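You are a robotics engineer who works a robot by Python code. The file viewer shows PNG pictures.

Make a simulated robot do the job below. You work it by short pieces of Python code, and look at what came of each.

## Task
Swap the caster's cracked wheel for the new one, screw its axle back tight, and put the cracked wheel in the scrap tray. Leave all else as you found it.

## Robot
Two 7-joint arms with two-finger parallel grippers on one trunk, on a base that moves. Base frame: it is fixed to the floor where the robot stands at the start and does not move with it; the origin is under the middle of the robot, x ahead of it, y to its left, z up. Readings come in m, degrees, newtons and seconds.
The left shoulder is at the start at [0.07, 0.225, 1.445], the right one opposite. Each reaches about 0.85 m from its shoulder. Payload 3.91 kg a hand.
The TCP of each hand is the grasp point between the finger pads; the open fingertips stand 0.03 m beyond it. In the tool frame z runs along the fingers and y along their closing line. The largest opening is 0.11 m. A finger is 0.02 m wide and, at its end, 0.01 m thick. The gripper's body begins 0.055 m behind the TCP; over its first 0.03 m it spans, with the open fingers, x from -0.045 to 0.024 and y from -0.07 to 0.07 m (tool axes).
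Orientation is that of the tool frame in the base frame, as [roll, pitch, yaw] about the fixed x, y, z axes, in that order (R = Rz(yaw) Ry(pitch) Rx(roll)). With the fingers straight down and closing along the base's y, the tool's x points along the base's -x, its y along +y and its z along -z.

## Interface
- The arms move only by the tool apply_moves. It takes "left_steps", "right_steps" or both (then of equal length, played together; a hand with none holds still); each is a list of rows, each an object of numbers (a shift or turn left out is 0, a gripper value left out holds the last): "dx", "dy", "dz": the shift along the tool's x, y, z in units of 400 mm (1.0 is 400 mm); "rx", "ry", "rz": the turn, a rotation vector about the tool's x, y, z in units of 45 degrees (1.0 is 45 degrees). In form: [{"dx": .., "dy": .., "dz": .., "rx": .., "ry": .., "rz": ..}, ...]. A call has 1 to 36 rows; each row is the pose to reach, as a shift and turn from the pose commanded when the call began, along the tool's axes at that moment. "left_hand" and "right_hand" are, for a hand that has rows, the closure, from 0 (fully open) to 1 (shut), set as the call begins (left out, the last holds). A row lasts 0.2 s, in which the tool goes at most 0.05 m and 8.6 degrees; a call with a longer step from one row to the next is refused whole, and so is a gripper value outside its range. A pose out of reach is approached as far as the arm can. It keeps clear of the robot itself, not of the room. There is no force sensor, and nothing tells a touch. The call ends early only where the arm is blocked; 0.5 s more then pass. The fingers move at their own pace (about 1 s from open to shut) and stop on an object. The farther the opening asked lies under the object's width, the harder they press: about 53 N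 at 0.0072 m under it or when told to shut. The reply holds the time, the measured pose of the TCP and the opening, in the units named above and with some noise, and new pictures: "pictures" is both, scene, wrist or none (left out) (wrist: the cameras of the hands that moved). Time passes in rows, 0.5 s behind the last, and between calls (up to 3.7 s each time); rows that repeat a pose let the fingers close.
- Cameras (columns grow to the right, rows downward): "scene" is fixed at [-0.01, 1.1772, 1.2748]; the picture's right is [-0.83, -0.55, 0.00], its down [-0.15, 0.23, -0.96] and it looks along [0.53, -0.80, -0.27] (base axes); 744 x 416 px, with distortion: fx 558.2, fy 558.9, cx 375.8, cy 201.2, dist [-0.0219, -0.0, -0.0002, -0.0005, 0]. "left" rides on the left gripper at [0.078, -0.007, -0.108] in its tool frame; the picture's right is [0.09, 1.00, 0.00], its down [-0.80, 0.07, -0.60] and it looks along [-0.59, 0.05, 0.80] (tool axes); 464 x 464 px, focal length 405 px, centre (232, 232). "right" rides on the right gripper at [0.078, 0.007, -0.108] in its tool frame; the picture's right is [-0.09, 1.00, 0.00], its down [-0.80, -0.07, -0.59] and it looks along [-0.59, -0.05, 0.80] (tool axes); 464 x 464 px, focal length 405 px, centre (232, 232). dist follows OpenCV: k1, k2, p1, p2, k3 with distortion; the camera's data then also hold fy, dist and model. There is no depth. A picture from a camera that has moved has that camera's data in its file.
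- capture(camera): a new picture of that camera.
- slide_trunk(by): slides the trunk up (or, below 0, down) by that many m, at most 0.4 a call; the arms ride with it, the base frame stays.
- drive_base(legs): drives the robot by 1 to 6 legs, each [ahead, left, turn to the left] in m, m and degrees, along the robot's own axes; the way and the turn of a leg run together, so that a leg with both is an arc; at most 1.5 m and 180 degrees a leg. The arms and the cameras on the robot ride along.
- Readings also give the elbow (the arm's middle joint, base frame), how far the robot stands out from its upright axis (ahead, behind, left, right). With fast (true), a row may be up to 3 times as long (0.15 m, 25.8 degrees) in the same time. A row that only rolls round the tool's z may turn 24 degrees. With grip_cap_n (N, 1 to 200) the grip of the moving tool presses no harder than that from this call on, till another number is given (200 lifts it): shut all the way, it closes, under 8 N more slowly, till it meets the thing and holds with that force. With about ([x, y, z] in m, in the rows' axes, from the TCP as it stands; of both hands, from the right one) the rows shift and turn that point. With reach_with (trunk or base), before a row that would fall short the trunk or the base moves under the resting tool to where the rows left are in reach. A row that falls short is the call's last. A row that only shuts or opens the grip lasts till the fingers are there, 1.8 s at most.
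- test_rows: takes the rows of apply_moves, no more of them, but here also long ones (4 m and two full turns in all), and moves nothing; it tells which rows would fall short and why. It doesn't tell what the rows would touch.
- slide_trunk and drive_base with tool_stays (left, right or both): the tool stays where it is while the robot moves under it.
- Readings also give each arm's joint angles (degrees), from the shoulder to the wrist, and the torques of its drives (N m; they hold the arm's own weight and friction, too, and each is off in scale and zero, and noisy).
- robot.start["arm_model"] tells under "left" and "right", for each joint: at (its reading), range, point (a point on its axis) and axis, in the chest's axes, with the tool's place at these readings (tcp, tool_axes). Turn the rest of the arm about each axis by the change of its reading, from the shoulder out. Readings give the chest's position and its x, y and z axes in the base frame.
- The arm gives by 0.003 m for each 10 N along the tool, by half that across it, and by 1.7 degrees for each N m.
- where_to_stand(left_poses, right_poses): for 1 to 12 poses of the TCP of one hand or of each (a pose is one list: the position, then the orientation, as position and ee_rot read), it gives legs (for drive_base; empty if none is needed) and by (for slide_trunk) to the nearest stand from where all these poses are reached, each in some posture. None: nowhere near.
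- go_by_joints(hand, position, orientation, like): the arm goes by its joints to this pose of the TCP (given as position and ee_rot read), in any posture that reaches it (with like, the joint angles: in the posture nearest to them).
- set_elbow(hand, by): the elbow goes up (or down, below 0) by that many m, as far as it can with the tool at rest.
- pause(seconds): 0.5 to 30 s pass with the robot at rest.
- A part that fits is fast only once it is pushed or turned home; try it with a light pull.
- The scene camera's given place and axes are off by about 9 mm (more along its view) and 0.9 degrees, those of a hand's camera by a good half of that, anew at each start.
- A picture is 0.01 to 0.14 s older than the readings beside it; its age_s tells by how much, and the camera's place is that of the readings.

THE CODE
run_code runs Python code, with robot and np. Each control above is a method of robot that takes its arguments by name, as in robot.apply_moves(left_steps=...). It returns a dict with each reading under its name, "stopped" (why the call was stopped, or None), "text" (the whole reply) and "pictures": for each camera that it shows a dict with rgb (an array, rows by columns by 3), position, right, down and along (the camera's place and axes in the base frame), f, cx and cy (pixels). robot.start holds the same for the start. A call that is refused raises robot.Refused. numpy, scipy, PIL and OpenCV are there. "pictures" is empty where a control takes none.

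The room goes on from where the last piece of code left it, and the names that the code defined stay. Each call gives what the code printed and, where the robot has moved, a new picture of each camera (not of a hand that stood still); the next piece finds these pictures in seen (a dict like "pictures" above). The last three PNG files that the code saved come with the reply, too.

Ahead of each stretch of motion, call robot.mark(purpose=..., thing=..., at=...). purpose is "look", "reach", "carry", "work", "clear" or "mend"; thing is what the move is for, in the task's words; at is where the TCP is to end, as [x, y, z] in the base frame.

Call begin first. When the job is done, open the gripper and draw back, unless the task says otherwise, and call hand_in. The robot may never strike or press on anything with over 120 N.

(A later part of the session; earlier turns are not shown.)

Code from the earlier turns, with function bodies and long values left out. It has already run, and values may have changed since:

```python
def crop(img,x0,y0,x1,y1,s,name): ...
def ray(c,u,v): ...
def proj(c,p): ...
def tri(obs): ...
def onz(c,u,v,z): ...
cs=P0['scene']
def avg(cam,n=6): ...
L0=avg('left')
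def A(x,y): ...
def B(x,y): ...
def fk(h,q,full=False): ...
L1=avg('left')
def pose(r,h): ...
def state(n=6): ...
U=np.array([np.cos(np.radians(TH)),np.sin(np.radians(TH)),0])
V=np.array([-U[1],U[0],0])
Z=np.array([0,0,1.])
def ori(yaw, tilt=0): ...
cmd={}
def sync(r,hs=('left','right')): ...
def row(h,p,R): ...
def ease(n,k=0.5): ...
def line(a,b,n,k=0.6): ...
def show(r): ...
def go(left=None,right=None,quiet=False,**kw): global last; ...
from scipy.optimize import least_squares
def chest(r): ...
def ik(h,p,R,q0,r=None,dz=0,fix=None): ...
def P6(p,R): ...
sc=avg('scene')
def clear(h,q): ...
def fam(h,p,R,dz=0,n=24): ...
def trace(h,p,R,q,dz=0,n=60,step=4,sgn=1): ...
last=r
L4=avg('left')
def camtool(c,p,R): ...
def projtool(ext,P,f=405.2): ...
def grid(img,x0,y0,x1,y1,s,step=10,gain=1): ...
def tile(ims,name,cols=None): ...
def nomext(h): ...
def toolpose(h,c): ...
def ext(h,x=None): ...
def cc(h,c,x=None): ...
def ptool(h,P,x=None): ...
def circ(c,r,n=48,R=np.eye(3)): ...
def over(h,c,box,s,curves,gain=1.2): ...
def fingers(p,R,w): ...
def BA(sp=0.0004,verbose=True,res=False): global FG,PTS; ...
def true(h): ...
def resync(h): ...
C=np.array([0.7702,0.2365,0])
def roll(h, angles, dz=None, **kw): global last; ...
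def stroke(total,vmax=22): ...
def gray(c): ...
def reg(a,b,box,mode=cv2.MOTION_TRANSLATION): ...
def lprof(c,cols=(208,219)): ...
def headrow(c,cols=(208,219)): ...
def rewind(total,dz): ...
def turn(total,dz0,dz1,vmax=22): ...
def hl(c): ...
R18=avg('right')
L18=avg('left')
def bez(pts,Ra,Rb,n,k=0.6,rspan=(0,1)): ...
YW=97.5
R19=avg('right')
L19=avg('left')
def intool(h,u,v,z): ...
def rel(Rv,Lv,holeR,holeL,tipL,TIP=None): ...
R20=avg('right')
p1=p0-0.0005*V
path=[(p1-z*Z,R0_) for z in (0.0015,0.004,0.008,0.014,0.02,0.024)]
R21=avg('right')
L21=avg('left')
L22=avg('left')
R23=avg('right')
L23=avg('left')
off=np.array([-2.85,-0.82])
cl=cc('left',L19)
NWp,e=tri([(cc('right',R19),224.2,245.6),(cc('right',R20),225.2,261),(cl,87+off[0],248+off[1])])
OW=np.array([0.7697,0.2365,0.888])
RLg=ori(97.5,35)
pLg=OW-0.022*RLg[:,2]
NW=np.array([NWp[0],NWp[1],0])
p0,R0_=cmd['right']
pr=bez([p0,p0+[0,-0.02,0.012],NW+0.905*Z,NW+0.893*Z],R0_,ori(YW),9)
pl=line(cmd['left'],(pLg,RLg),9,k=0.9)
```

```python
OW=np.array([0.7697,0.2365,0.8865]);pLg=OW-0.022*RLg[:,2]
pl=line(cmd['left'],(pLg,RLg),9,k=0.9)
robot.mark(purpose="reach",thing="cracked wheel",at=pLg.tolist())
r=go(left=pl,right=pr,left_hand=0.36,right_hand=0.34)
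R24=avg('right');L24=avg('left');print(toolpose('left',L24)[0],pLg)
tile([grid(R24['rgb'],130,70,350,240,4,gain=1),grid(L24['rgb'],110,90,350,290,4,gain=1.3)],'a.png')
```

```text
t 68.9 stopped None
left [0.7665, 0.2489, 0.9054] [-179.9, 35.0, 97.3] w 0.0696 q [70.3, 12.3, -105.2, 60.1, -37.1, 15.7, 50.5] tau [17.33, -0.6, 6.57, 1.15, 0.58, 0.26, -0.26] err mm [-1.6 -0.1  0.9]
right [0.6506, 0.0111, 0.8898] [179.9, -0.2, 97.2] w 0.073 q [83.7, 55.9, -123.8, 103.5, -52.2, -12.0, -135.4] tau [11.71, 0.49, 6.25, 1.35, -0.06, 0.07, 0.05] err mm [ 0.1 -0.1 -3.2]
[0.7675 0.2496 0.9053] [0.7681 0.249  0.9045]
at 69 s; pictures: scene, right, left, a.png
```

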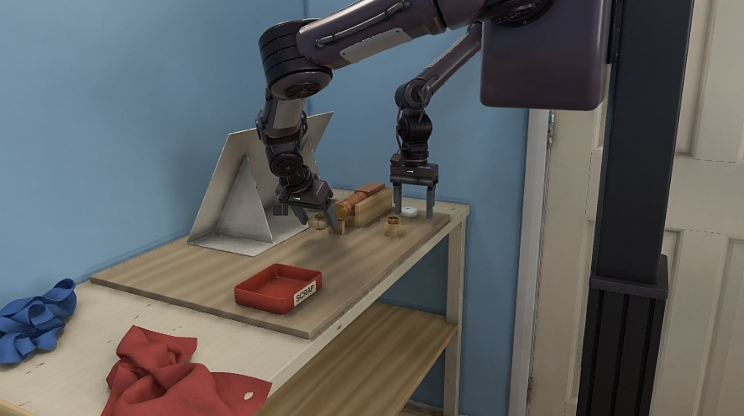

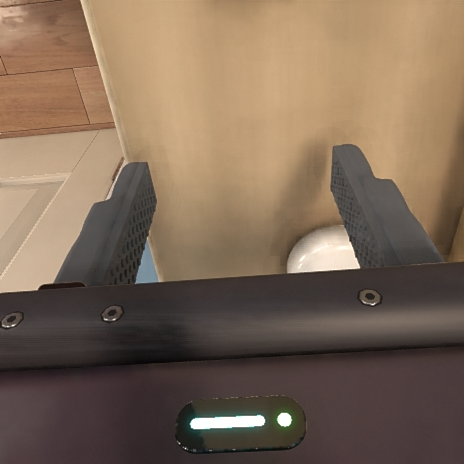

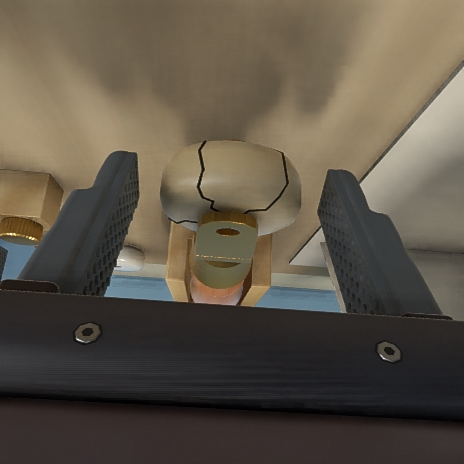

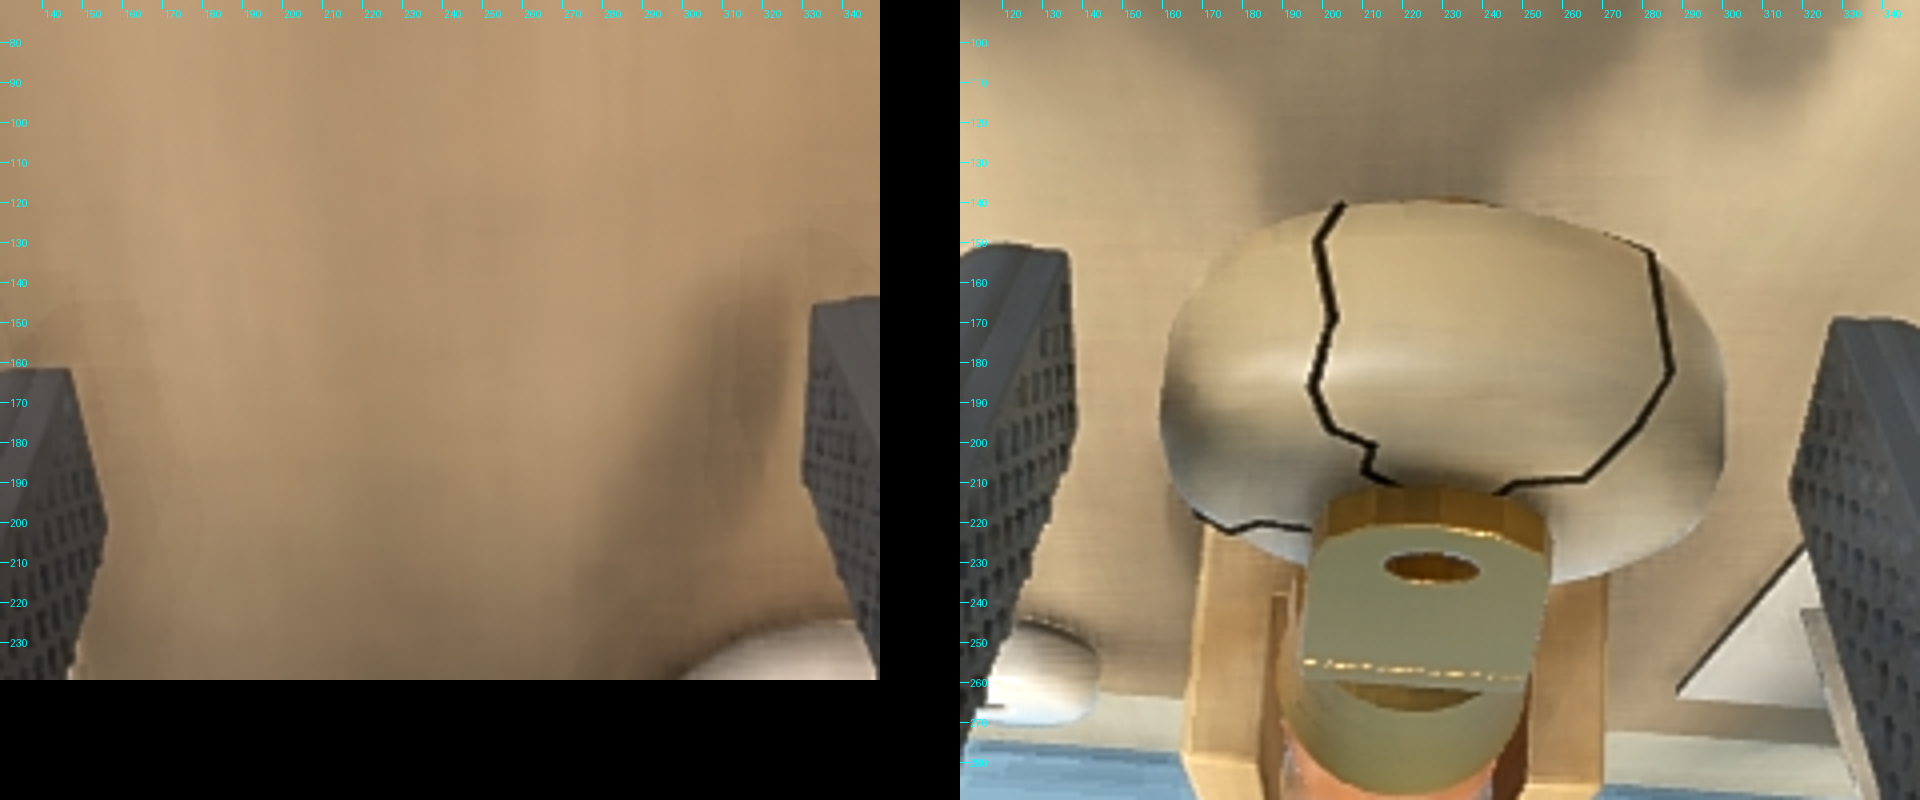

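```python
S24=avg('scene')
tile([grid(S24['rgb'],370,180,470,250,8,gain=1.4),grid(L24['rgb'],95,230,165,290,9,gain=1.2),grid(R24['rgb'],270,205,380,285,7)],'a.png',2)
print(last['text'])
```

```text
t: 68.9
left_position: [0.7665, 0.2489, 0.9054]
left_ee_rot: [-179.9, 35.0, 97.3]
left_grip_width: 0.0696
left_joint angles: [70.3, 12.3, -105.2, 60.1, -37.1, 15.7, 50.5]
left_joint torques: [17.33, -0.6, 6.57, 1.15, 0.58, 0.26, -0.26]
left_elbow: [0.5339, 0.5546, 1.2549]
right_position: [0.6506, 0.0111, 0.8898]
right_ee_rot: [179.9, -0.2, 97.2]
right_grip_width: 0.073
right_joint angles: [83.7, 55.9, -123.8, 103.5, -52.2, -12.0, -135.4]
right_joint torques: [11.71, 0.49, 6.25, 1.35, -0.06, 0.07, 0.05]
right_elbow: [0.5325, -0.1871, 1.3299]
left joints allow a turn about the tool's z of: [260.0, -190.0]
right joints allow a turn about the tool's z of: [320.0, -40.0]
trunk travel left (down, up): [-0.859, 0.081]
robot x, y, heading: [0.2225, 0.2411, 7.3]
stands out: [0.596, 0.265, 0.345, 0.544]
chest position: [0.2295, 0.2408, 1.3615]
chest axes: [[0.9919, 0.1267, -0.0044], [-0.1267, 0.9919, 0.0013], [0.0046, -0.0008, 1.0]]
at 69 s; pictures: a.png
```

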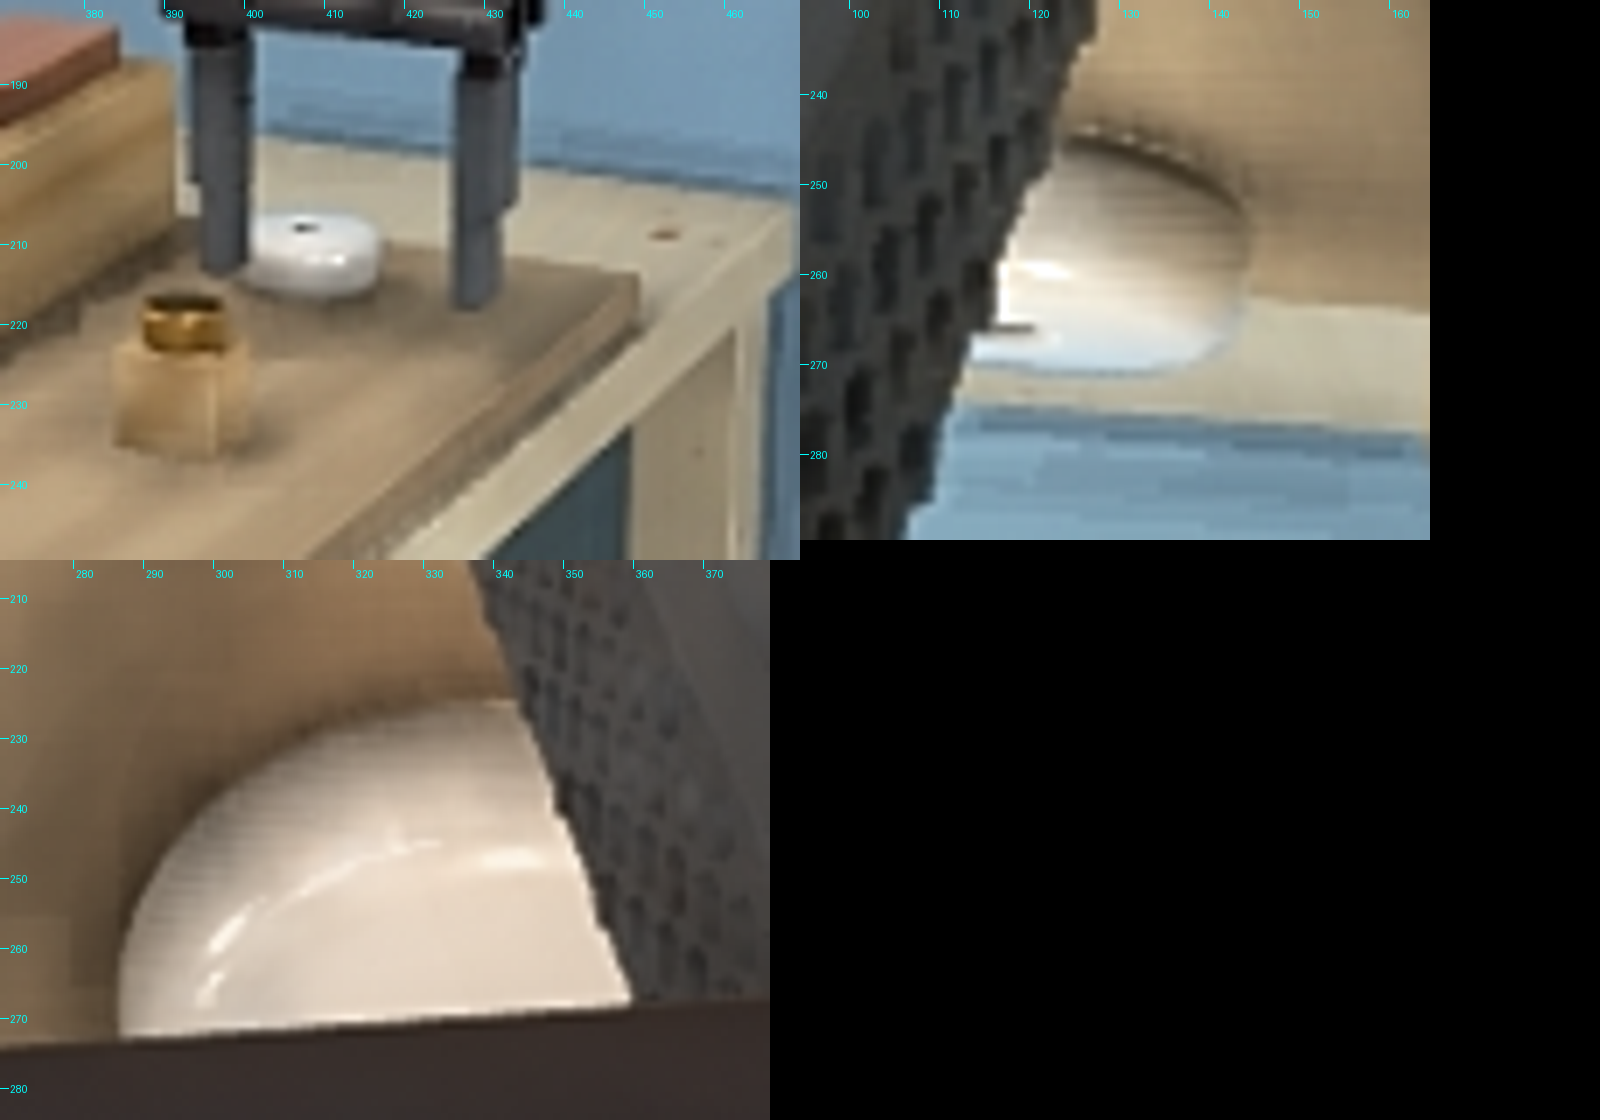

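```python
from scipy.spatial import ConvexHull
from scipy.ndimage import map_coordinates, gaussian_filter
def wheelpts(c,Rw,t,rho,Rm=np.eye(3)):
    a=np.linspace(0,np.pi/2,8);prof=[(Rw-rho+rho*np.cos(x),s*(t-rho+rho*np.sin(x))) for s in (1,-1) for x in a]
    b=np.linspace(0,2*np.pi,72,endpoint=False)
    return np.array(c)+np.concatenate([np.c_[r_*np.cos(b),r_*np.sin(b),np.full(72,z)] for r_,z in prof])@Rm.T
def pv(k,P):
    q=P-k['position'];z=q@k['along'];return np.c_[k['cx']+k['f']*(q@k['right'])/z,k['cy']+k['f']*(q@k['down'])/z]
def sdist(uv,pts):
    eq=ConvexHull(uv).equations;return (np.array(pts)@eq[:,:2].T+eq[:,2]).max(1)
def edges(c,uv,keep,rng_=4,n=60):
    h=ConvexHull(uv);P=uv[h.vertices];P=np.r_[P,P[:1]];s=np.r_[0,np.cumsum(np.linalg.norm(np.diff(P,axis=0),axis=1))]
    im=gaussian_filter(c['rgb'].astype(float),(.6,.6,0));out=[]
    for x in np.linspace(0,s[-1],n,endpoint=False):
        f=lambda y:np.array([np.interp(y%s[-1],s,P[:,j]) for j in (0,1)]);p=f(x);t=f(x+2)-f(x-2);nn=np.array([t[1],-t[0]])/np.linalg.norm(t)
        if not keep(p): continue
        o=np.arange(-rng_,rng_+.01,.2);Q=p+o[:,None]*nn
        v=np.array([map_coordinates(im[...,j],[Q[:,1],Q[:,0]],order=3) for j in range(3)]).T
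        g=np.linalg.norm(v[2:]-v[:-2],axis=1);i=np.argmax(g)
        if 0<i<len(g)-1 and g[i]>2.5: out.append(Q[i+1])
    return np.array(out)
kL=cc('left',L24);kR=cc('right',R18)
x=np.array([.7697,.2365,.8865,.026,.0105,.008,0,0])
for it in range(3):
    eL=edges(L24,pv(kL,wheelpts(x[:3],*x[3:6])),lambda p:not(p[1]>205 and 190<p[0]<262) and not(p[1]<145 and 215<p[0]<250),rng_=7 if it==0 else 3)
    eR=edges(R18,pv(kR,wheelpts(x[:3],*x[3:6]))+x[6:],lambda p:p[1]<138,rng_=5 if it==0 else 3)
    s=least_squares(lambda x:np.r_[sdist(pv(kL,wheelpts(x[:3],*x[3:6])),eL),sdist(pv(kR,wheelpts(x[:3],*x[3:6]))+x[6:],eR),x[6:]/2],x,x_scale=[.001]*6+[1,1],loss='soft_l1',f_scale=.5);x=s.x
print(x,np.std(s.fun),len(eL),len(eR));WS=x[3:6].copy();OWc=x[:3].copy()
pL,RL=toolpose('left',L24);print('old wheel in left tool',RL.T@(OWc-pL))
print('cheek hole top',tri([(kL,227.2,231.3),(kR,236.8,125.3)]))
kR=cc('right',R24);eN=[(286.5,271),(287,260),(291,248),(299,238),(310,230.5),(325,226),(340,225)]
s=least_squares(lambda y:np.r_[sdist(pv(kR,wheelpts([*y,.8342+WS[1]],*WS)),eN)],[.70,-.06],x_scale=.001);print('new wheel',s.x,s.fun)
print(proj(kL,[*s.x,.8342+2*WS[1]]),proj(cs,[*s.x,.8342+2*WS[1]])-proj(cs,NWp)+[412.8,217.4])
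def hullcurve(k,P):
    uv=pv(k,P);i=ConvexHull(uv).vertices;return P[np.r_[i,i[:1]]]
tile([over('left',L24,(140,120,320,250),5,[(hullcurve(kL,wheelpts(OWc,*WS)),'red')]),over('right',R18,(175,55,300,170),6,[(hullcurve(cc('right',R18),wheelpts(OWc,*WS)),'red')])],'a.png')
NW2=np.array([*s.x,0])
```

```text
[ 0.7688  0.236   0.8874  0.0262  0.0106  0.0073 -1.2024 -0.5328] 0.644607377221542 37 38
old wheel in left tool [-0.0008 -0.0004  0.0225]
cheek hole top (array([0.7678, 0.2368, 0.9026]), [0.0006, 0.0006])
new wheel [ 0.7046 -0.0556] [-0.4646 -0.554   0.2698  0.7235  0.6112 -0.3344 -0.7774]
[114.2904 266.5327] [407.6688 206.6277]
at 69 s; pictures: a.png
```

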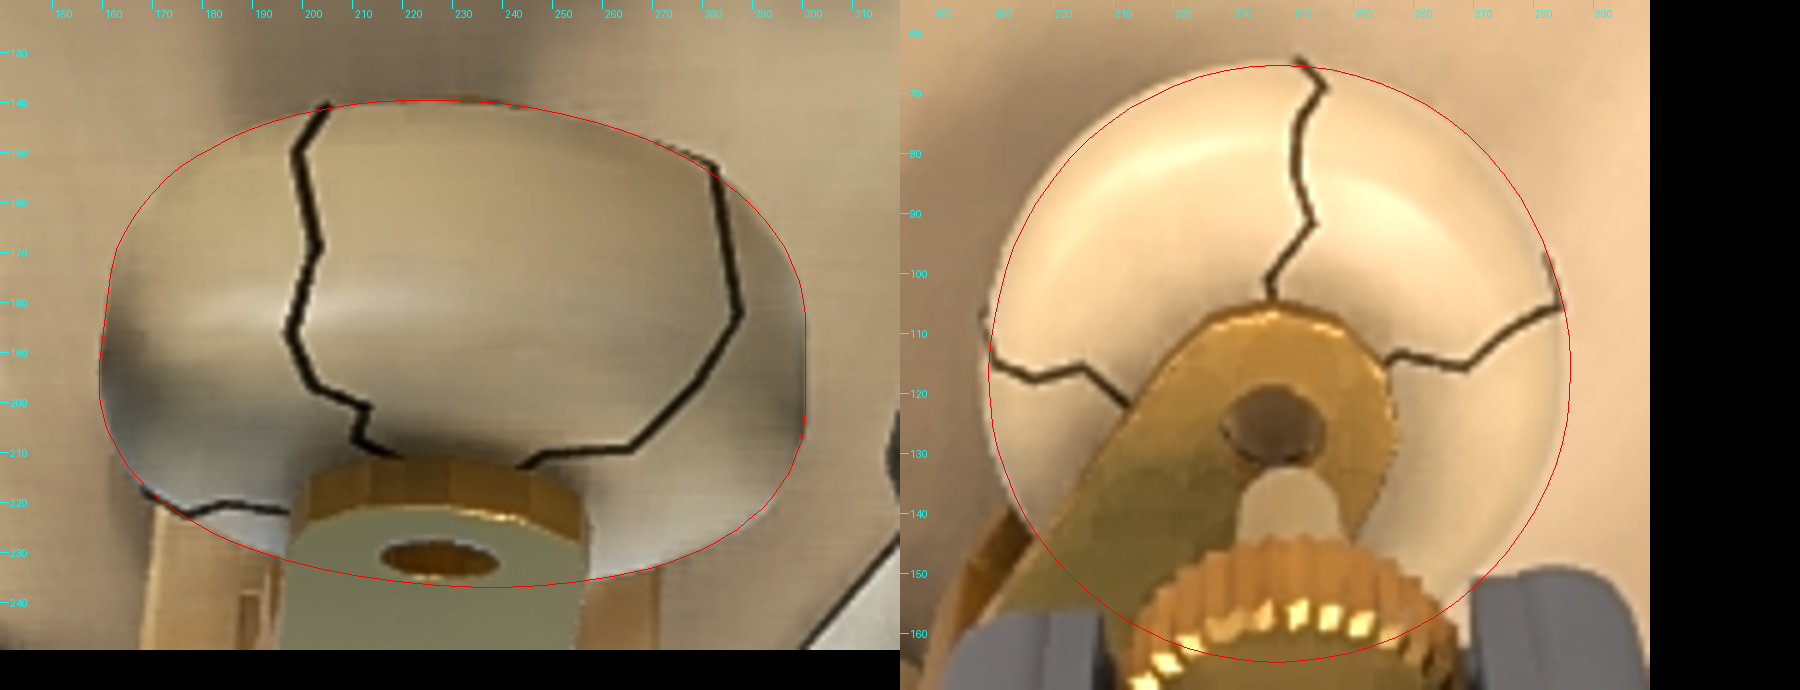

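```python
k1=cc('left',L1);k4=cc('left',L4);k0=cc('left',L0)
print('tray rim corners',tri([(k1,211.5,113),(k4,55,142)]),tri([(k1,347,125),(k4,227,155)]))
zr=tri([(k1,347,125),(k4,227,155)])[0][2]
for k,uv in [(k1,(209,100)),(k1,(215,0)),(k1,(280,123)),(k1,(366,60)),(k4,(40,60)),(k4,(140,153)),(k4,(236,60)),(k0,(380,288)),(k0,(440,212))]:
    p=onz(k,*uv,zr);print(uv,round(p@U,4),round(p@V,4))
kk=cc('right',R19)
for uv in [(399,116),(388,195),(377,265)]:
    p=onz(kk,*uv,.8342);print('cradle',p@U,p@V)
print(NW2@U,NW2@V)
robot.mark(purpose="carry",thing="cracked wheel",at=[0.654,0.49,0.868])
p0,Rl=cmd['left']
r=go(left=[cmd['left']],left_hand=0.62,grip_cap_n=20)
r=go(left=line(cmd['left'],(p0+0.05*V+0.0003*Z,Rl),6))
L25=avg('left');grid(L25['rgb'],110,110,350,300,5,gain=1.3).save('a.png')
```

```text
tray rim corners (array([0.7118, 0.4423, 0.874 ]), [0.0016, 0.0016]) (array([0.6949, 0.565 , 0.8728]), [0.0012, 0.0012])
(209, 100) 0.7509 0.3422
(215, 0) 0.6738 0.3417
(280, 123) 0.7655 0.4077
(366, 60) 0.7051 0.4698
(40, 60) 0.7094 0.3446
(140, 153) 0.7685 0.406
(236, 60) 0.6973 0.4697
(380, 288) 0.7596 0.3701
(440, 212) 0.6504 0.4129
cradle 0.758387319258666 0.0007158861397091253
cradle 0.7596027472715446 -0.05413956040965642
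cradle 0.7600379780010945 -0.11672304314971359
0.6912753763161474 -0.1470445767730811
t 71.2 stopped None
left [0.7667, 0.2483, 0.9052] [-179.8, 34.7, 97.2] w 0.0517 q [70.3, 12.2, -105.1, 60.1, -37.3, 15.5, 50.6] tau [17.37, -0.87, 6.36, 0.64, 0.46, 0.01, -0.24] err mm [-1.4 -0.7  0.7]
right [0.6506, 0.0111, 0.8899] [179.9, -0.2, 97.2] w 0.073 q [83.7, 55.9, -123.8, 103.5, -52.2, -12.0, -135.4] tau [11.54, 0.57, 6.06, 1.23, -0.03, 0.07, 0.02] err mm [ 0.1 -0.1 -3.1]
t 72.9 stopped None
left [0.7605, 0.2983, 0.9048] [-179.8, 35.0, 97.4] w 0.0515 q [70.9, 19.3, -106.0, 64.5, -36.6, 17.2, 48.3] tau [17.82, -0.45, 6.47, 0.88, 0.52, 0.36, -0.27] err mm [-1.  -0.3 -0. ]
right [0.6507, 0.0112, 0.8899] [179.9, -0.2, 97.2] w 0.073 q [83.5, 55.7, -123.9, 103.2, -51.9, -12.0, -135.5] tau [11.4, 1.02, 6.12, 1.16, 0.02, 0.08, 0.0] err mm [ 0.2 -0.  -3.1]
at 73 s; pictures: scene, left, a.png
```

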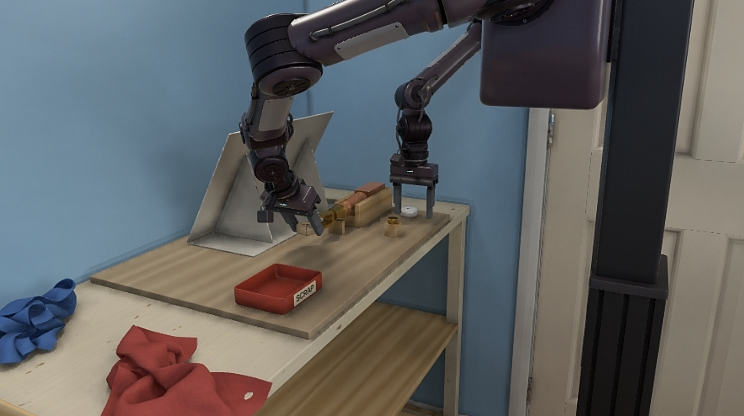

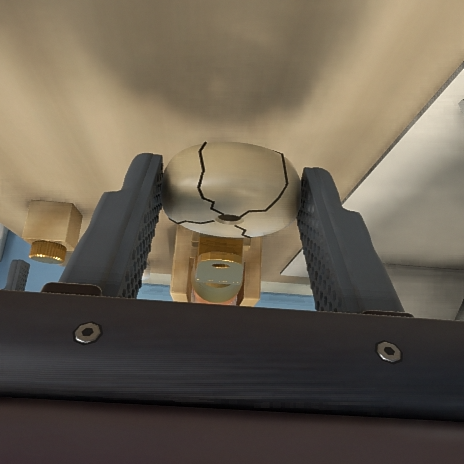

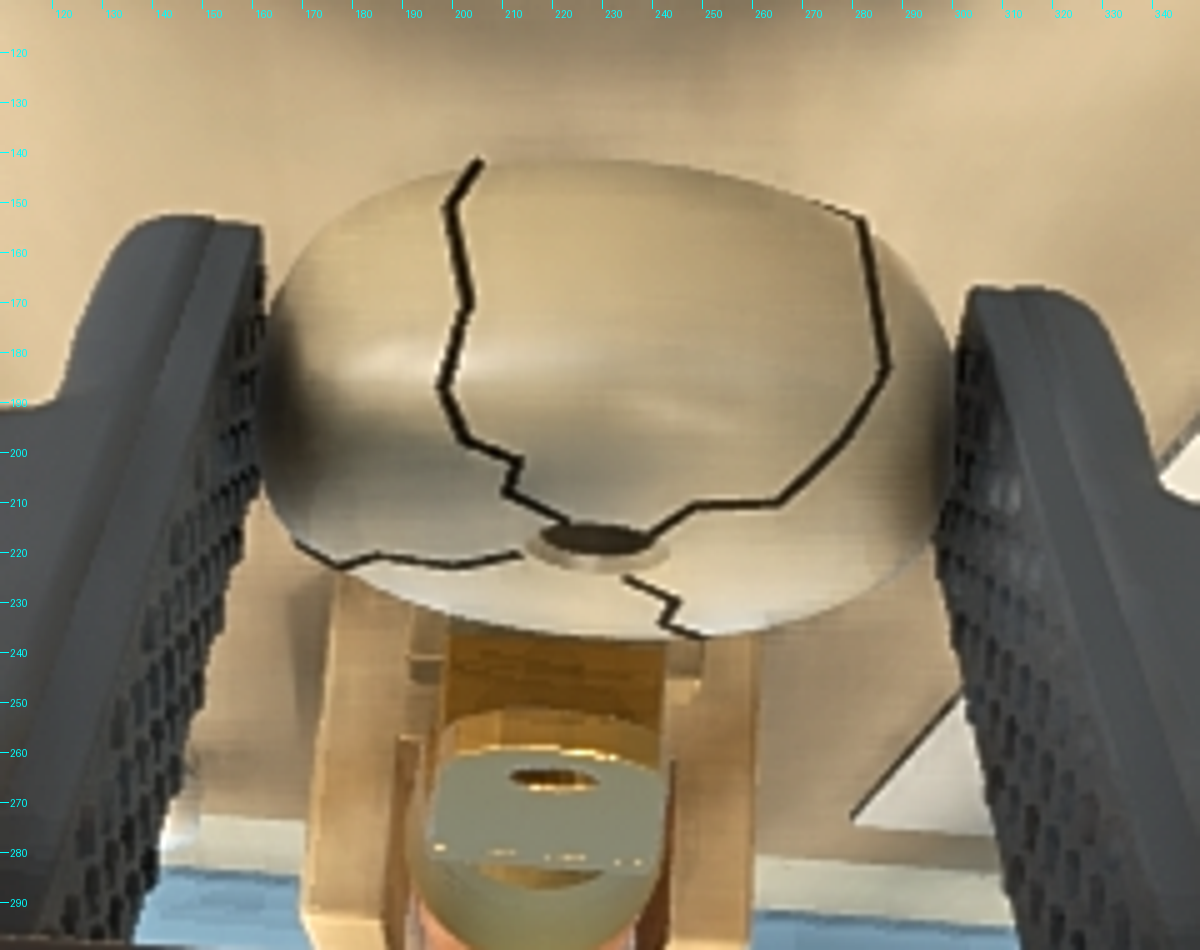

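```python
TC=0.709*U+0.405*V
p0,Rl=cmd['left'];pT=TC+0.853*Z-0.0225*Rl[:,2]
pl=bez([p0,p0+0.08*V+0.03*Z,pT+0.10*Z-0.02*V,pT+0.07*Z,pT],Rl,Rl,12,k=0.7)
print([ (round((x[0]+0.0225*Rl[:,2])@V,3),round((x[0]+0.0225*Rl[:,2])@U,3),round((x[0]+0.0225*Rl[:,2])[2],3)) for x in pl])
print(robot.test_rows(left_steps=[row('left',*x) for x in pl])['text'])
robot.mark(purpose="carry",thing="cracked wheel",at=pT.tolist())
r=go(left=pl)
```

```text
[(np.float64(0.194), np.float64(0.793), np.float64(0.89)), (np.float64(0.212), np.float64(0.791), np.float64(0.896)), (np.float64(0.234), np.float64(0.785), np.float64(0.904)), (np.float64(0.26), np.float64(0.776), np.float64(0.912)), (np.float64(0.288), np.float64(0.765), np.float64(0.919)), (np.float64(0.317), np.float64(0.751), np.float64(0.924)), (np.float64(0.346), np.float64(0.737), np.float64(0.926)), (np.float64(0.374), np.float64(0.723), np.float64(0.921)), (np.float64(0.395), np.float64(0.713), np.float64(0.905)), (np.float64(0.403), np.float64(0.71), np.float64(0.883)), (np.float64(0.405), np.float64(0.709), np.float64(0.864)), (np.float64(0.405), np.float64(0.709), np.float64(0.853))]
every row is in reach
t 76.8 stopped None
left [0.6498, 0.508, 0.8722] [179.8, 34.8, 97.2] w 0.0515 q [69.3, 52.4, -112.9, 82.7, -31.4, 22.1, 32.3] tau [13.1, 4.39, 6.16, 1.01, 0.31, 0.5, -0.24] err mm [1.4 1.1 0.8]
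right [0.6499, 0.0105, 0.8907] [179.9, -0.1, 97.2] w 0.073 q [83.5, 55.7, -123.8, 103.1, -51.9, -11.9, -135.5] tau [11.42, 0.53, 6.25, 0.96, 0.0, 0.1, -0.01] err mm [-0.6 -0.7 -2.3]
at 77 s; pictures: scene, left
```

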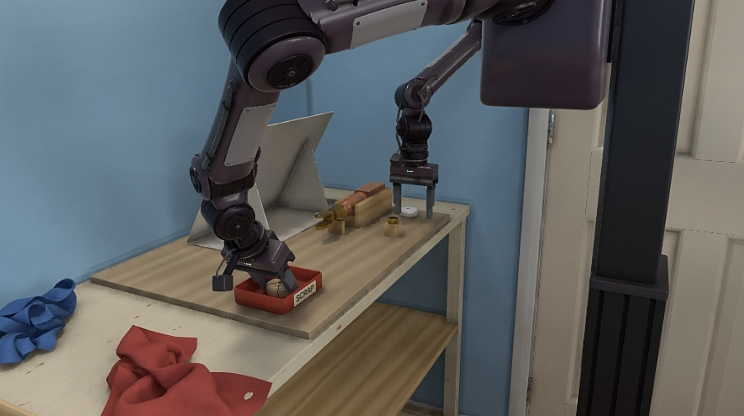

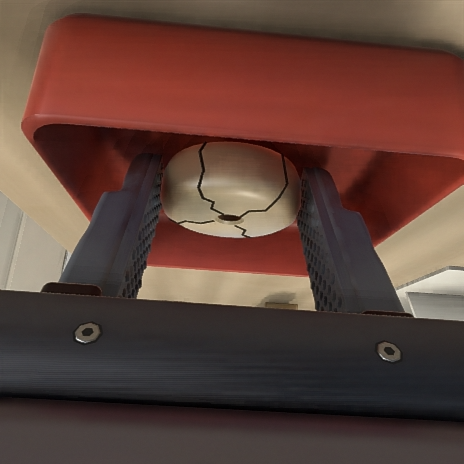

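```python
p0,Rl=cmd['left']
r=go(left=[(p0-0.003*Z,Rl)],quiet=True)
robot.mark(purpose="clear",thing="cracked wheel",at=(C+0.165*V+0.915*Z).tolist())
r=go(left=[cmd['left']],left_hand=0.38,quiet=True)
p0,Rl=cmd['left'];pV=C+0.165*V+0.915*Z
pl=bez([p0,p0+0.09*Z,pV+0.06*Z+0.03*V-0.03*U,pV],Rl,ori(97.5,42),11,k=0.7,rspan=(0.4,1))
q0,Rr=cmd['right']
pr=bez([q0,q0+0.02*Z,NW2+0.915*Z,NW2+0.899*Z],Rr,ori(YW),11)
t=robot.test_rows(left_steps=[row('left',*x) for x in pl],right_steps=[row('right',*x) for x in pr])['text'];print(t)
print([ (round(x[0]@V,3),round(x[0]@U,3),round(x[0][2],3)) for x in pl])
if 'short' not in t:
    robot.mark(purpose="reach",thing="new wheel",at=(NW2+0.868*Z).tolist())
    r=go(left=pl,right=pr,right_hand=0.39)
    R26=avg('right');L26=avg('left')
    tile([grid(R26['rgb'],140,70,350,240,4,gain=1),grid(L26['rgb'],165,190,265,300,8,gain=1.4)],'a.png')
```

```text
every row is in reach
[(np.float64(0.418), np.float64(0.709), np.float64(0.877)), (np.float64(0.416), np.float64(0.71), np.float64(0.892)), (np.float64(0.41), np.float64(0.714), np.float64(0.91)), (np.float64(0.399), np.float64(0.721), np.float64(0.929)), (np.float64(0.382), np.float64(0.732), np.float64(0.943)), (np.float64(0.362), np.float64(0.746), np.float64(0.95)), (np.float64(0.341), np.float64(0.76), np.float64(0.949)), (np.float64(0.324), np.float64(0.773), np.float64(0.943)), (np.float64(0.311), np.float64(0.783), np.float64(0.932)), (np.float64(0.303), np.float64(0.791), np.float64(0.922)), (np.float64(0.299), np.float64(0.794), np.float64(0.915))]
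t 80.8 stopped None
left [0.7468, 0.3985, 0.9146] [180.0, 42.0, 97.1] w 0.0684 q [70.5, 35.0, -105.7, 69.7, -33.3, 27.6, 40.3] tau [15.58, 2.82, 6.69, 1.41, 0.5, 0.22, -0.22] err mm [-1.9 -1.6 -0.4]
right [0.7037, -0.0572, 0.8966] [179.7, -0.4, 97.3] w 0.0672 q [85.3, 58.9, -123.7, 91.5, -51.7, -3.3, -147.8] tau [12.09, 0.45, 6.32, 0.09, -0.03, 0.01, 0.03] err mm [-0.9 -1.6 -2.4]
at 81 s; pictures: scene, right, left, a.png
```

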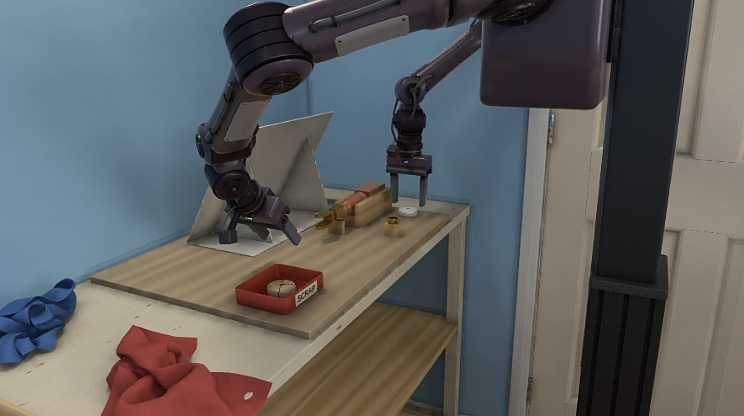

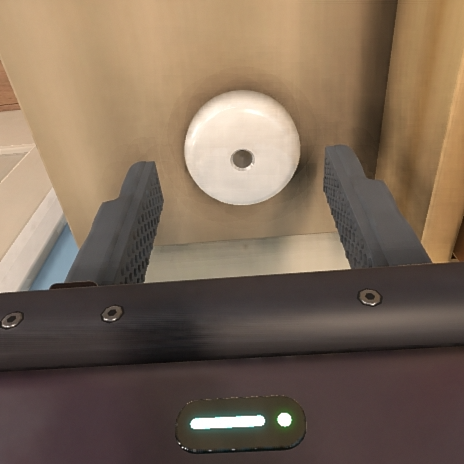

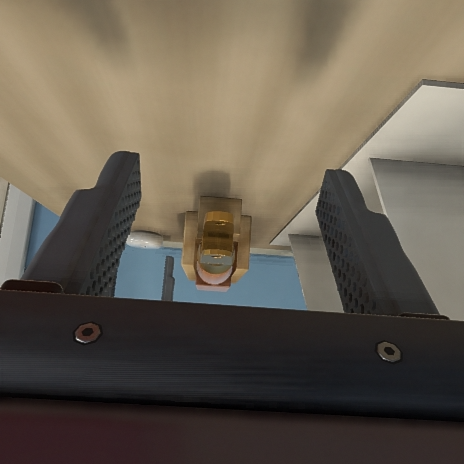

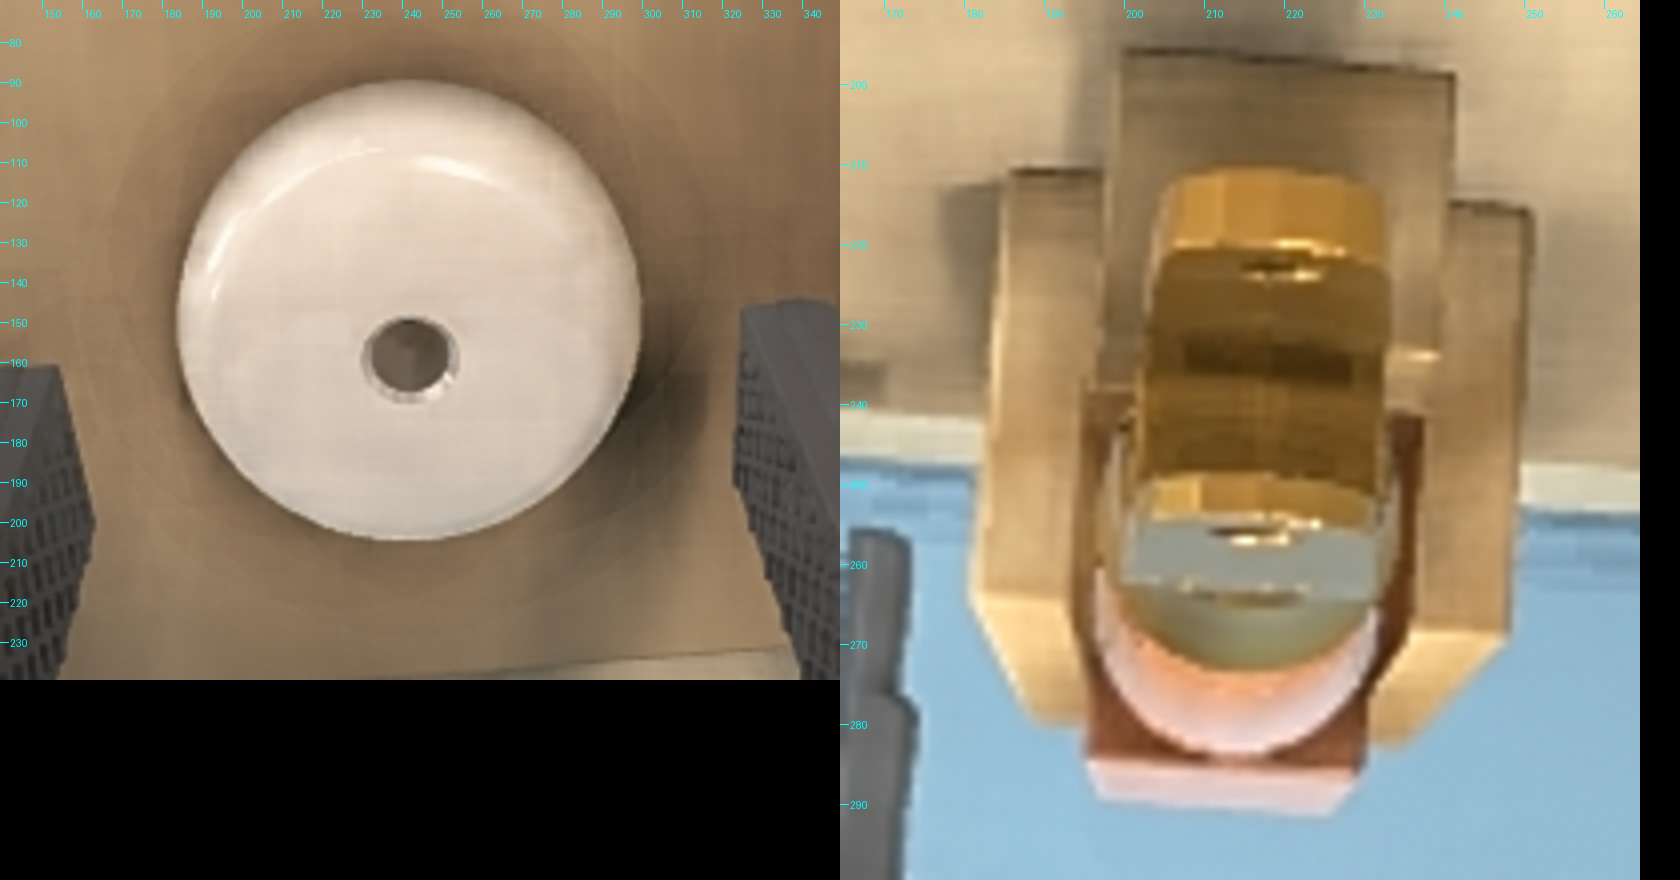

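```python
def fitwheel(h,c,x0,keep=lambda p:True,free=(0,1,2),rng0=8,shape=None):
    k=cc(h,c);x=np.array(x0,float);sh=WS if shape is None else shape;free=list(free)
    for it in range(3):
        e=edges(c,pv(k,wheelpts(x,*sh)),keep,rng_=rng0 if it==0 else 2.5)
        def f(y):
            z=x.copy();z[free]=y;return sdist(pv(k,wheelpts(z,*sh)),e)
        s=least_squares(f,x[free],x_scale=.001,loss='soft_l1',f_scale=.5);x[free]=s.x
    return x,round(float(np.std(s.fun)),2),len(e)
xw=fitwheel('right',R26,[*NW2[:2],.8447]);print(xw)
xw2=fitwheel('right',R26,[*NW2[:2],.8447],free=(0,1));print(xw2)
p,R=toolpose('right',R26);print(p,R.T@(xw[0]-p),R.T@(xw2[0]-p),cmd['right'][0])
k=cc('right',R26);print('hole',onz(k,242,159.3,xw2[0][2]+.0103))
k=cc('left',L26)
def onv(k,u,v,vv):
    o,d=ray(k,u,v);return o+d*(vv-o@V)/(d@V)
vc=np.array([.7688,.236,0])@V
for nm,uv,dv in [('low bottom',(218,210.6),.0105),('low top',(217.5,220.2),.0105),('low hole',(219,223),0),('up under',(216.5,248.6),.0105),('up top',(216,254),.0105),('up hole',(215.7,256.2),0)]:
    q=onv(k,*uv,vc+dv);print(nm,q@U,q[2])
S26=avg('scene');tile([grid(sc['rgb'],225,255,335,320,7),grid(S26['rgb'],225,255,335,320,7)],'a.png')
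```

```text
(array([ 0.7038, -0.0552,  0.8446]), 0.22, 60)
(array([ 0.7038, -0.0551,  0.8447]), 0.18, 60)
[ 0.7027 -0.0561  0.8962] [0.0003 0.001  0.0516] [0.0004 0.001  0.0515] [ 0.7046 -0.0556  0.899 ]
hole [ 0.7037 -0.0547  0.855 ]
low bottom 0.7923368806484821 0.8683454487520238
low top 0.7924797860482216 0.8755632167162565
low hole 0.7939854921493736 0.8751154720859228
up under 0.793236444718664 0.8964695142897252
up top 0.793157115595745 0.900392056064011
up hole 0.7933052805366051 0.9004399902242725
at 81 s; pictures: a.png
```

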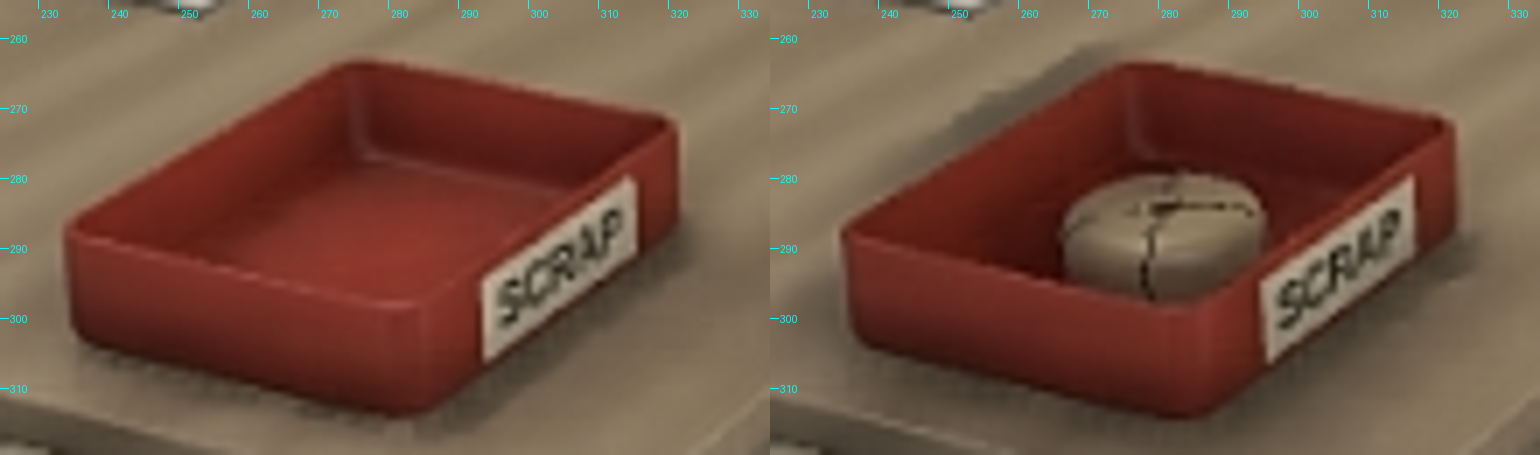

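```python
p0,Rr=cmd['right'];pg=p0+Rr@[0.0003,0.001,0]-0.029*Z
robot.mark(purpose="reach",thing="new wheel",at=pg.tolist())
r=go(right=line(cmd['right'],(pg,Rr),5,k=0.9))
R27=avg('right');p,R=toolpose('right',R27)
xw=fitwheel('right',R27,p+R@[0,0,.0225]);print(xw,R.T@(xw[0]-p),p)
```

```text
t 82.2 stopped None
left [0.7467, 0.398, 0.9148] [-179.9, 41.9, 97.2] w 0.0684 q [70.5, 35.0, -105.6, 69.9, -33.4, 27.5, 40.4] tau [15.86, 2.61, 6.41, 0.92, 0.5, 0.36, -0.26] err mm [-2.  -2.1 -0.2]
right [0.7046, -0.0564, 0.868] [179.7, -0.4, 97.2] w 0.0672 q [81.2, 56.1, -124.0, 87.2, -47.8, -3.0, -148.5] tau [12.21, 1.06, 6.04, 0.1, 0.08, 0.13, -0.03] err mm [-0.9 -1.3 -2. ]
(array([ 0.7037, -0.0546,  0.845 ]), 0.22, 60) [0.0011 0.     0.0229] [ 0.7037 -0.0559  0.8678]
at 82 s; pictures: scene, right
```

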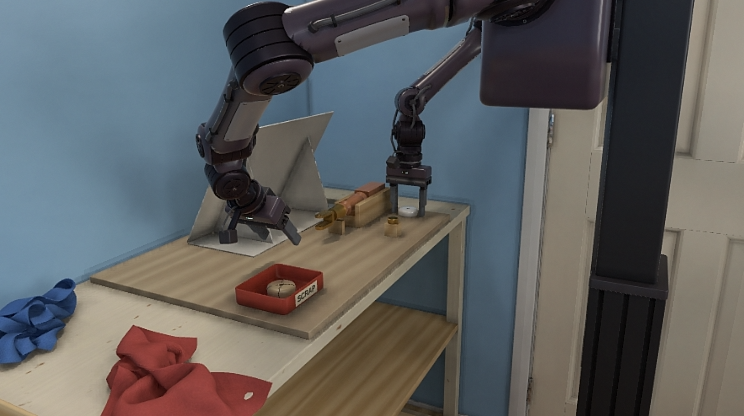

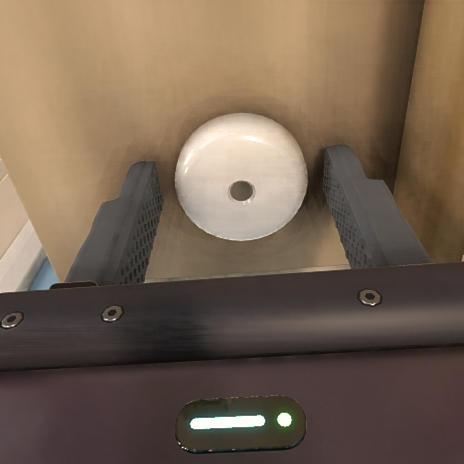

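```python
C=np.array([0.7688,0.2362,0])
p0,Rr=cmd['right'];pE=C+0.044*V+0.9115*Z
pr=bez([p0,p0+0.10*Z,p0+0.13*Z+0.12*V,pE+0.07*Z-0.03*U+0.01*V,pE+0.04*Z,pE],Rr,Rr,16,k=0.7)
print([ (round(x[0]@V,3),round(x[0]@U,3),round(x[0][2],3)) for x in pr])
t=robot.test_rows(right_steps=[row('right',*x) for x in pr+[(C+0.9115*Z,Rr)]])['text'];print(t)
```

```text
[(np.float64(-0.146), np.float64(0.692), np.float64(0.881)), (np.float64(-0.142), np.float64(0.692), np.float64(0.898)), (np.float64(-0.132), np.float64(0.693), np.float64(0.918)), (np.float64(-0.113), np.float64(0.695), np.float64(0.937)), (np.float64(-0.087), np.float64(0.699), np.float64(0.952)), (np.float64(-0.056), np.float64(0.705), np.float64(0.963)), (np.float64(-0.022), np.float64(0.712), np.float64(0.97)), (np.float64(0.012), np.float64(0.72), np.float64(0.974)), (np.float64(0.046), np.float64(0.73), np.float64(0.975)), (np.float64(0.08), np.float64(0.741), np.float64(0.974)), (np.float64(0.11), np.float64(0.752), np.float64(0.97)), (np.float64(0.138), np.float64(0.764), np.float64(0.963)), (np.float64(0.16), np.float64(0.776), np.float64(0.953)), (np.float64(0.174), np.float64(0.786), np.float64(0.939)), (np.float64(0.178), np.float64(0.792), np.float64(0.923)), (np.float64(0.178), np.float64(0.793), np.float64(0.912))]
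every row is in reach
at 82 s; pictures: scene
```

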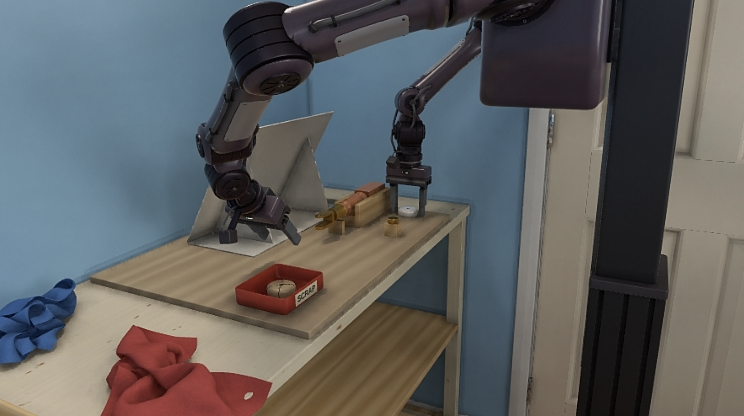

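```python
pE=C+0.048*V+0.9115*Z
pr=bez([p0,p0+0.10*Z,p0+0.13*Z+0.12*V,pE+0.07*Z-0.03*U+0.01*V,pE+0.04*Z,pE],Rr,Rr,16,k=0.7)
robot.mark(purpose="carry",thing="new wheel",at=(C+0.9105*Z).tolist())
r=go(right=[cmd['right']],right_hand=0.62,grip_cap_n=25)
R28=avg('right',3);p,R=toolpose('right',R28)
keepR=lambda q: abs(q[0]-241)<56
xw=fitwheel('right',R28,p+R@[0.001,0,.0229],keepR,rng0=4);print(xw,R.T@(xw[0]-p))
if 0.048<r['right_grip_width']<0.054 and np.linalg.norm(R.T@(xw[0]-p)-[.001,0,.0229])<.003:
    r=go(right=pr)
    R29=avg('right');L29=avg('left')
    tile([grid(R29['rgb'],160,100,330,290,5,gain=1),grid(L29['rgb'],150,180,285,300,7,gain=1.4)],'a.png')
```

```text
t 84.2 stopped None
left [0.7468, 0.398, 0.9148] [-179.9, 41.9, 97.2] w 0.0684 q [70.5, 35.0, -105.6, 69.9, -33.4, 27.5, 40.4] tau [15.8, 2.73, 6.71, 0.99, 0.5, 0.33, -0.23] err mm [-1.9 -2.1 -0.2]
right [0.7046, -0.0564, 0.8679] [179.9, -0.4, 97.7] w 0.0512 q [81.2, 55.9, -124.0, 87.0, -48.0, -2.9, -148.9] tau [12.5, 1.49, 5.76, 0.29, -0.03, 0.27, -0.02] err mm [-0.9 -1.3 -2.1]
(array([ 0.7049, -0.0542,  0.8458]), 0.13, 38) [ 0.0013 -0.0001  0.0224]
t 88.5 stopped None
left [0.7488, 0.4013, 0.9156] [179.9, 42.1, 97.2] w 0.0684 q [71.0, 35.0, -107.0, 70.1, -32.2, 27.8, 41.2] tau [16.03, 2.27, 6.83, 0.73, 0.5, 0.31, -0.25] err mm [0.1 1.2 0.6]
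right [0.7613, 0.2839, 0.9104] [179.8, -0.3, 97.7] w 0.0511 q [80.2, 3.1, -115.2, 57.2, -62.5, 5.0, -122.9] tau [17.9, -0.81, 6.12, -0.94, 0.08, 0.17, -0.02] err mm [-1.2  0.1 -1.1]
at 89 s; pictures: scene, right, a.png
```

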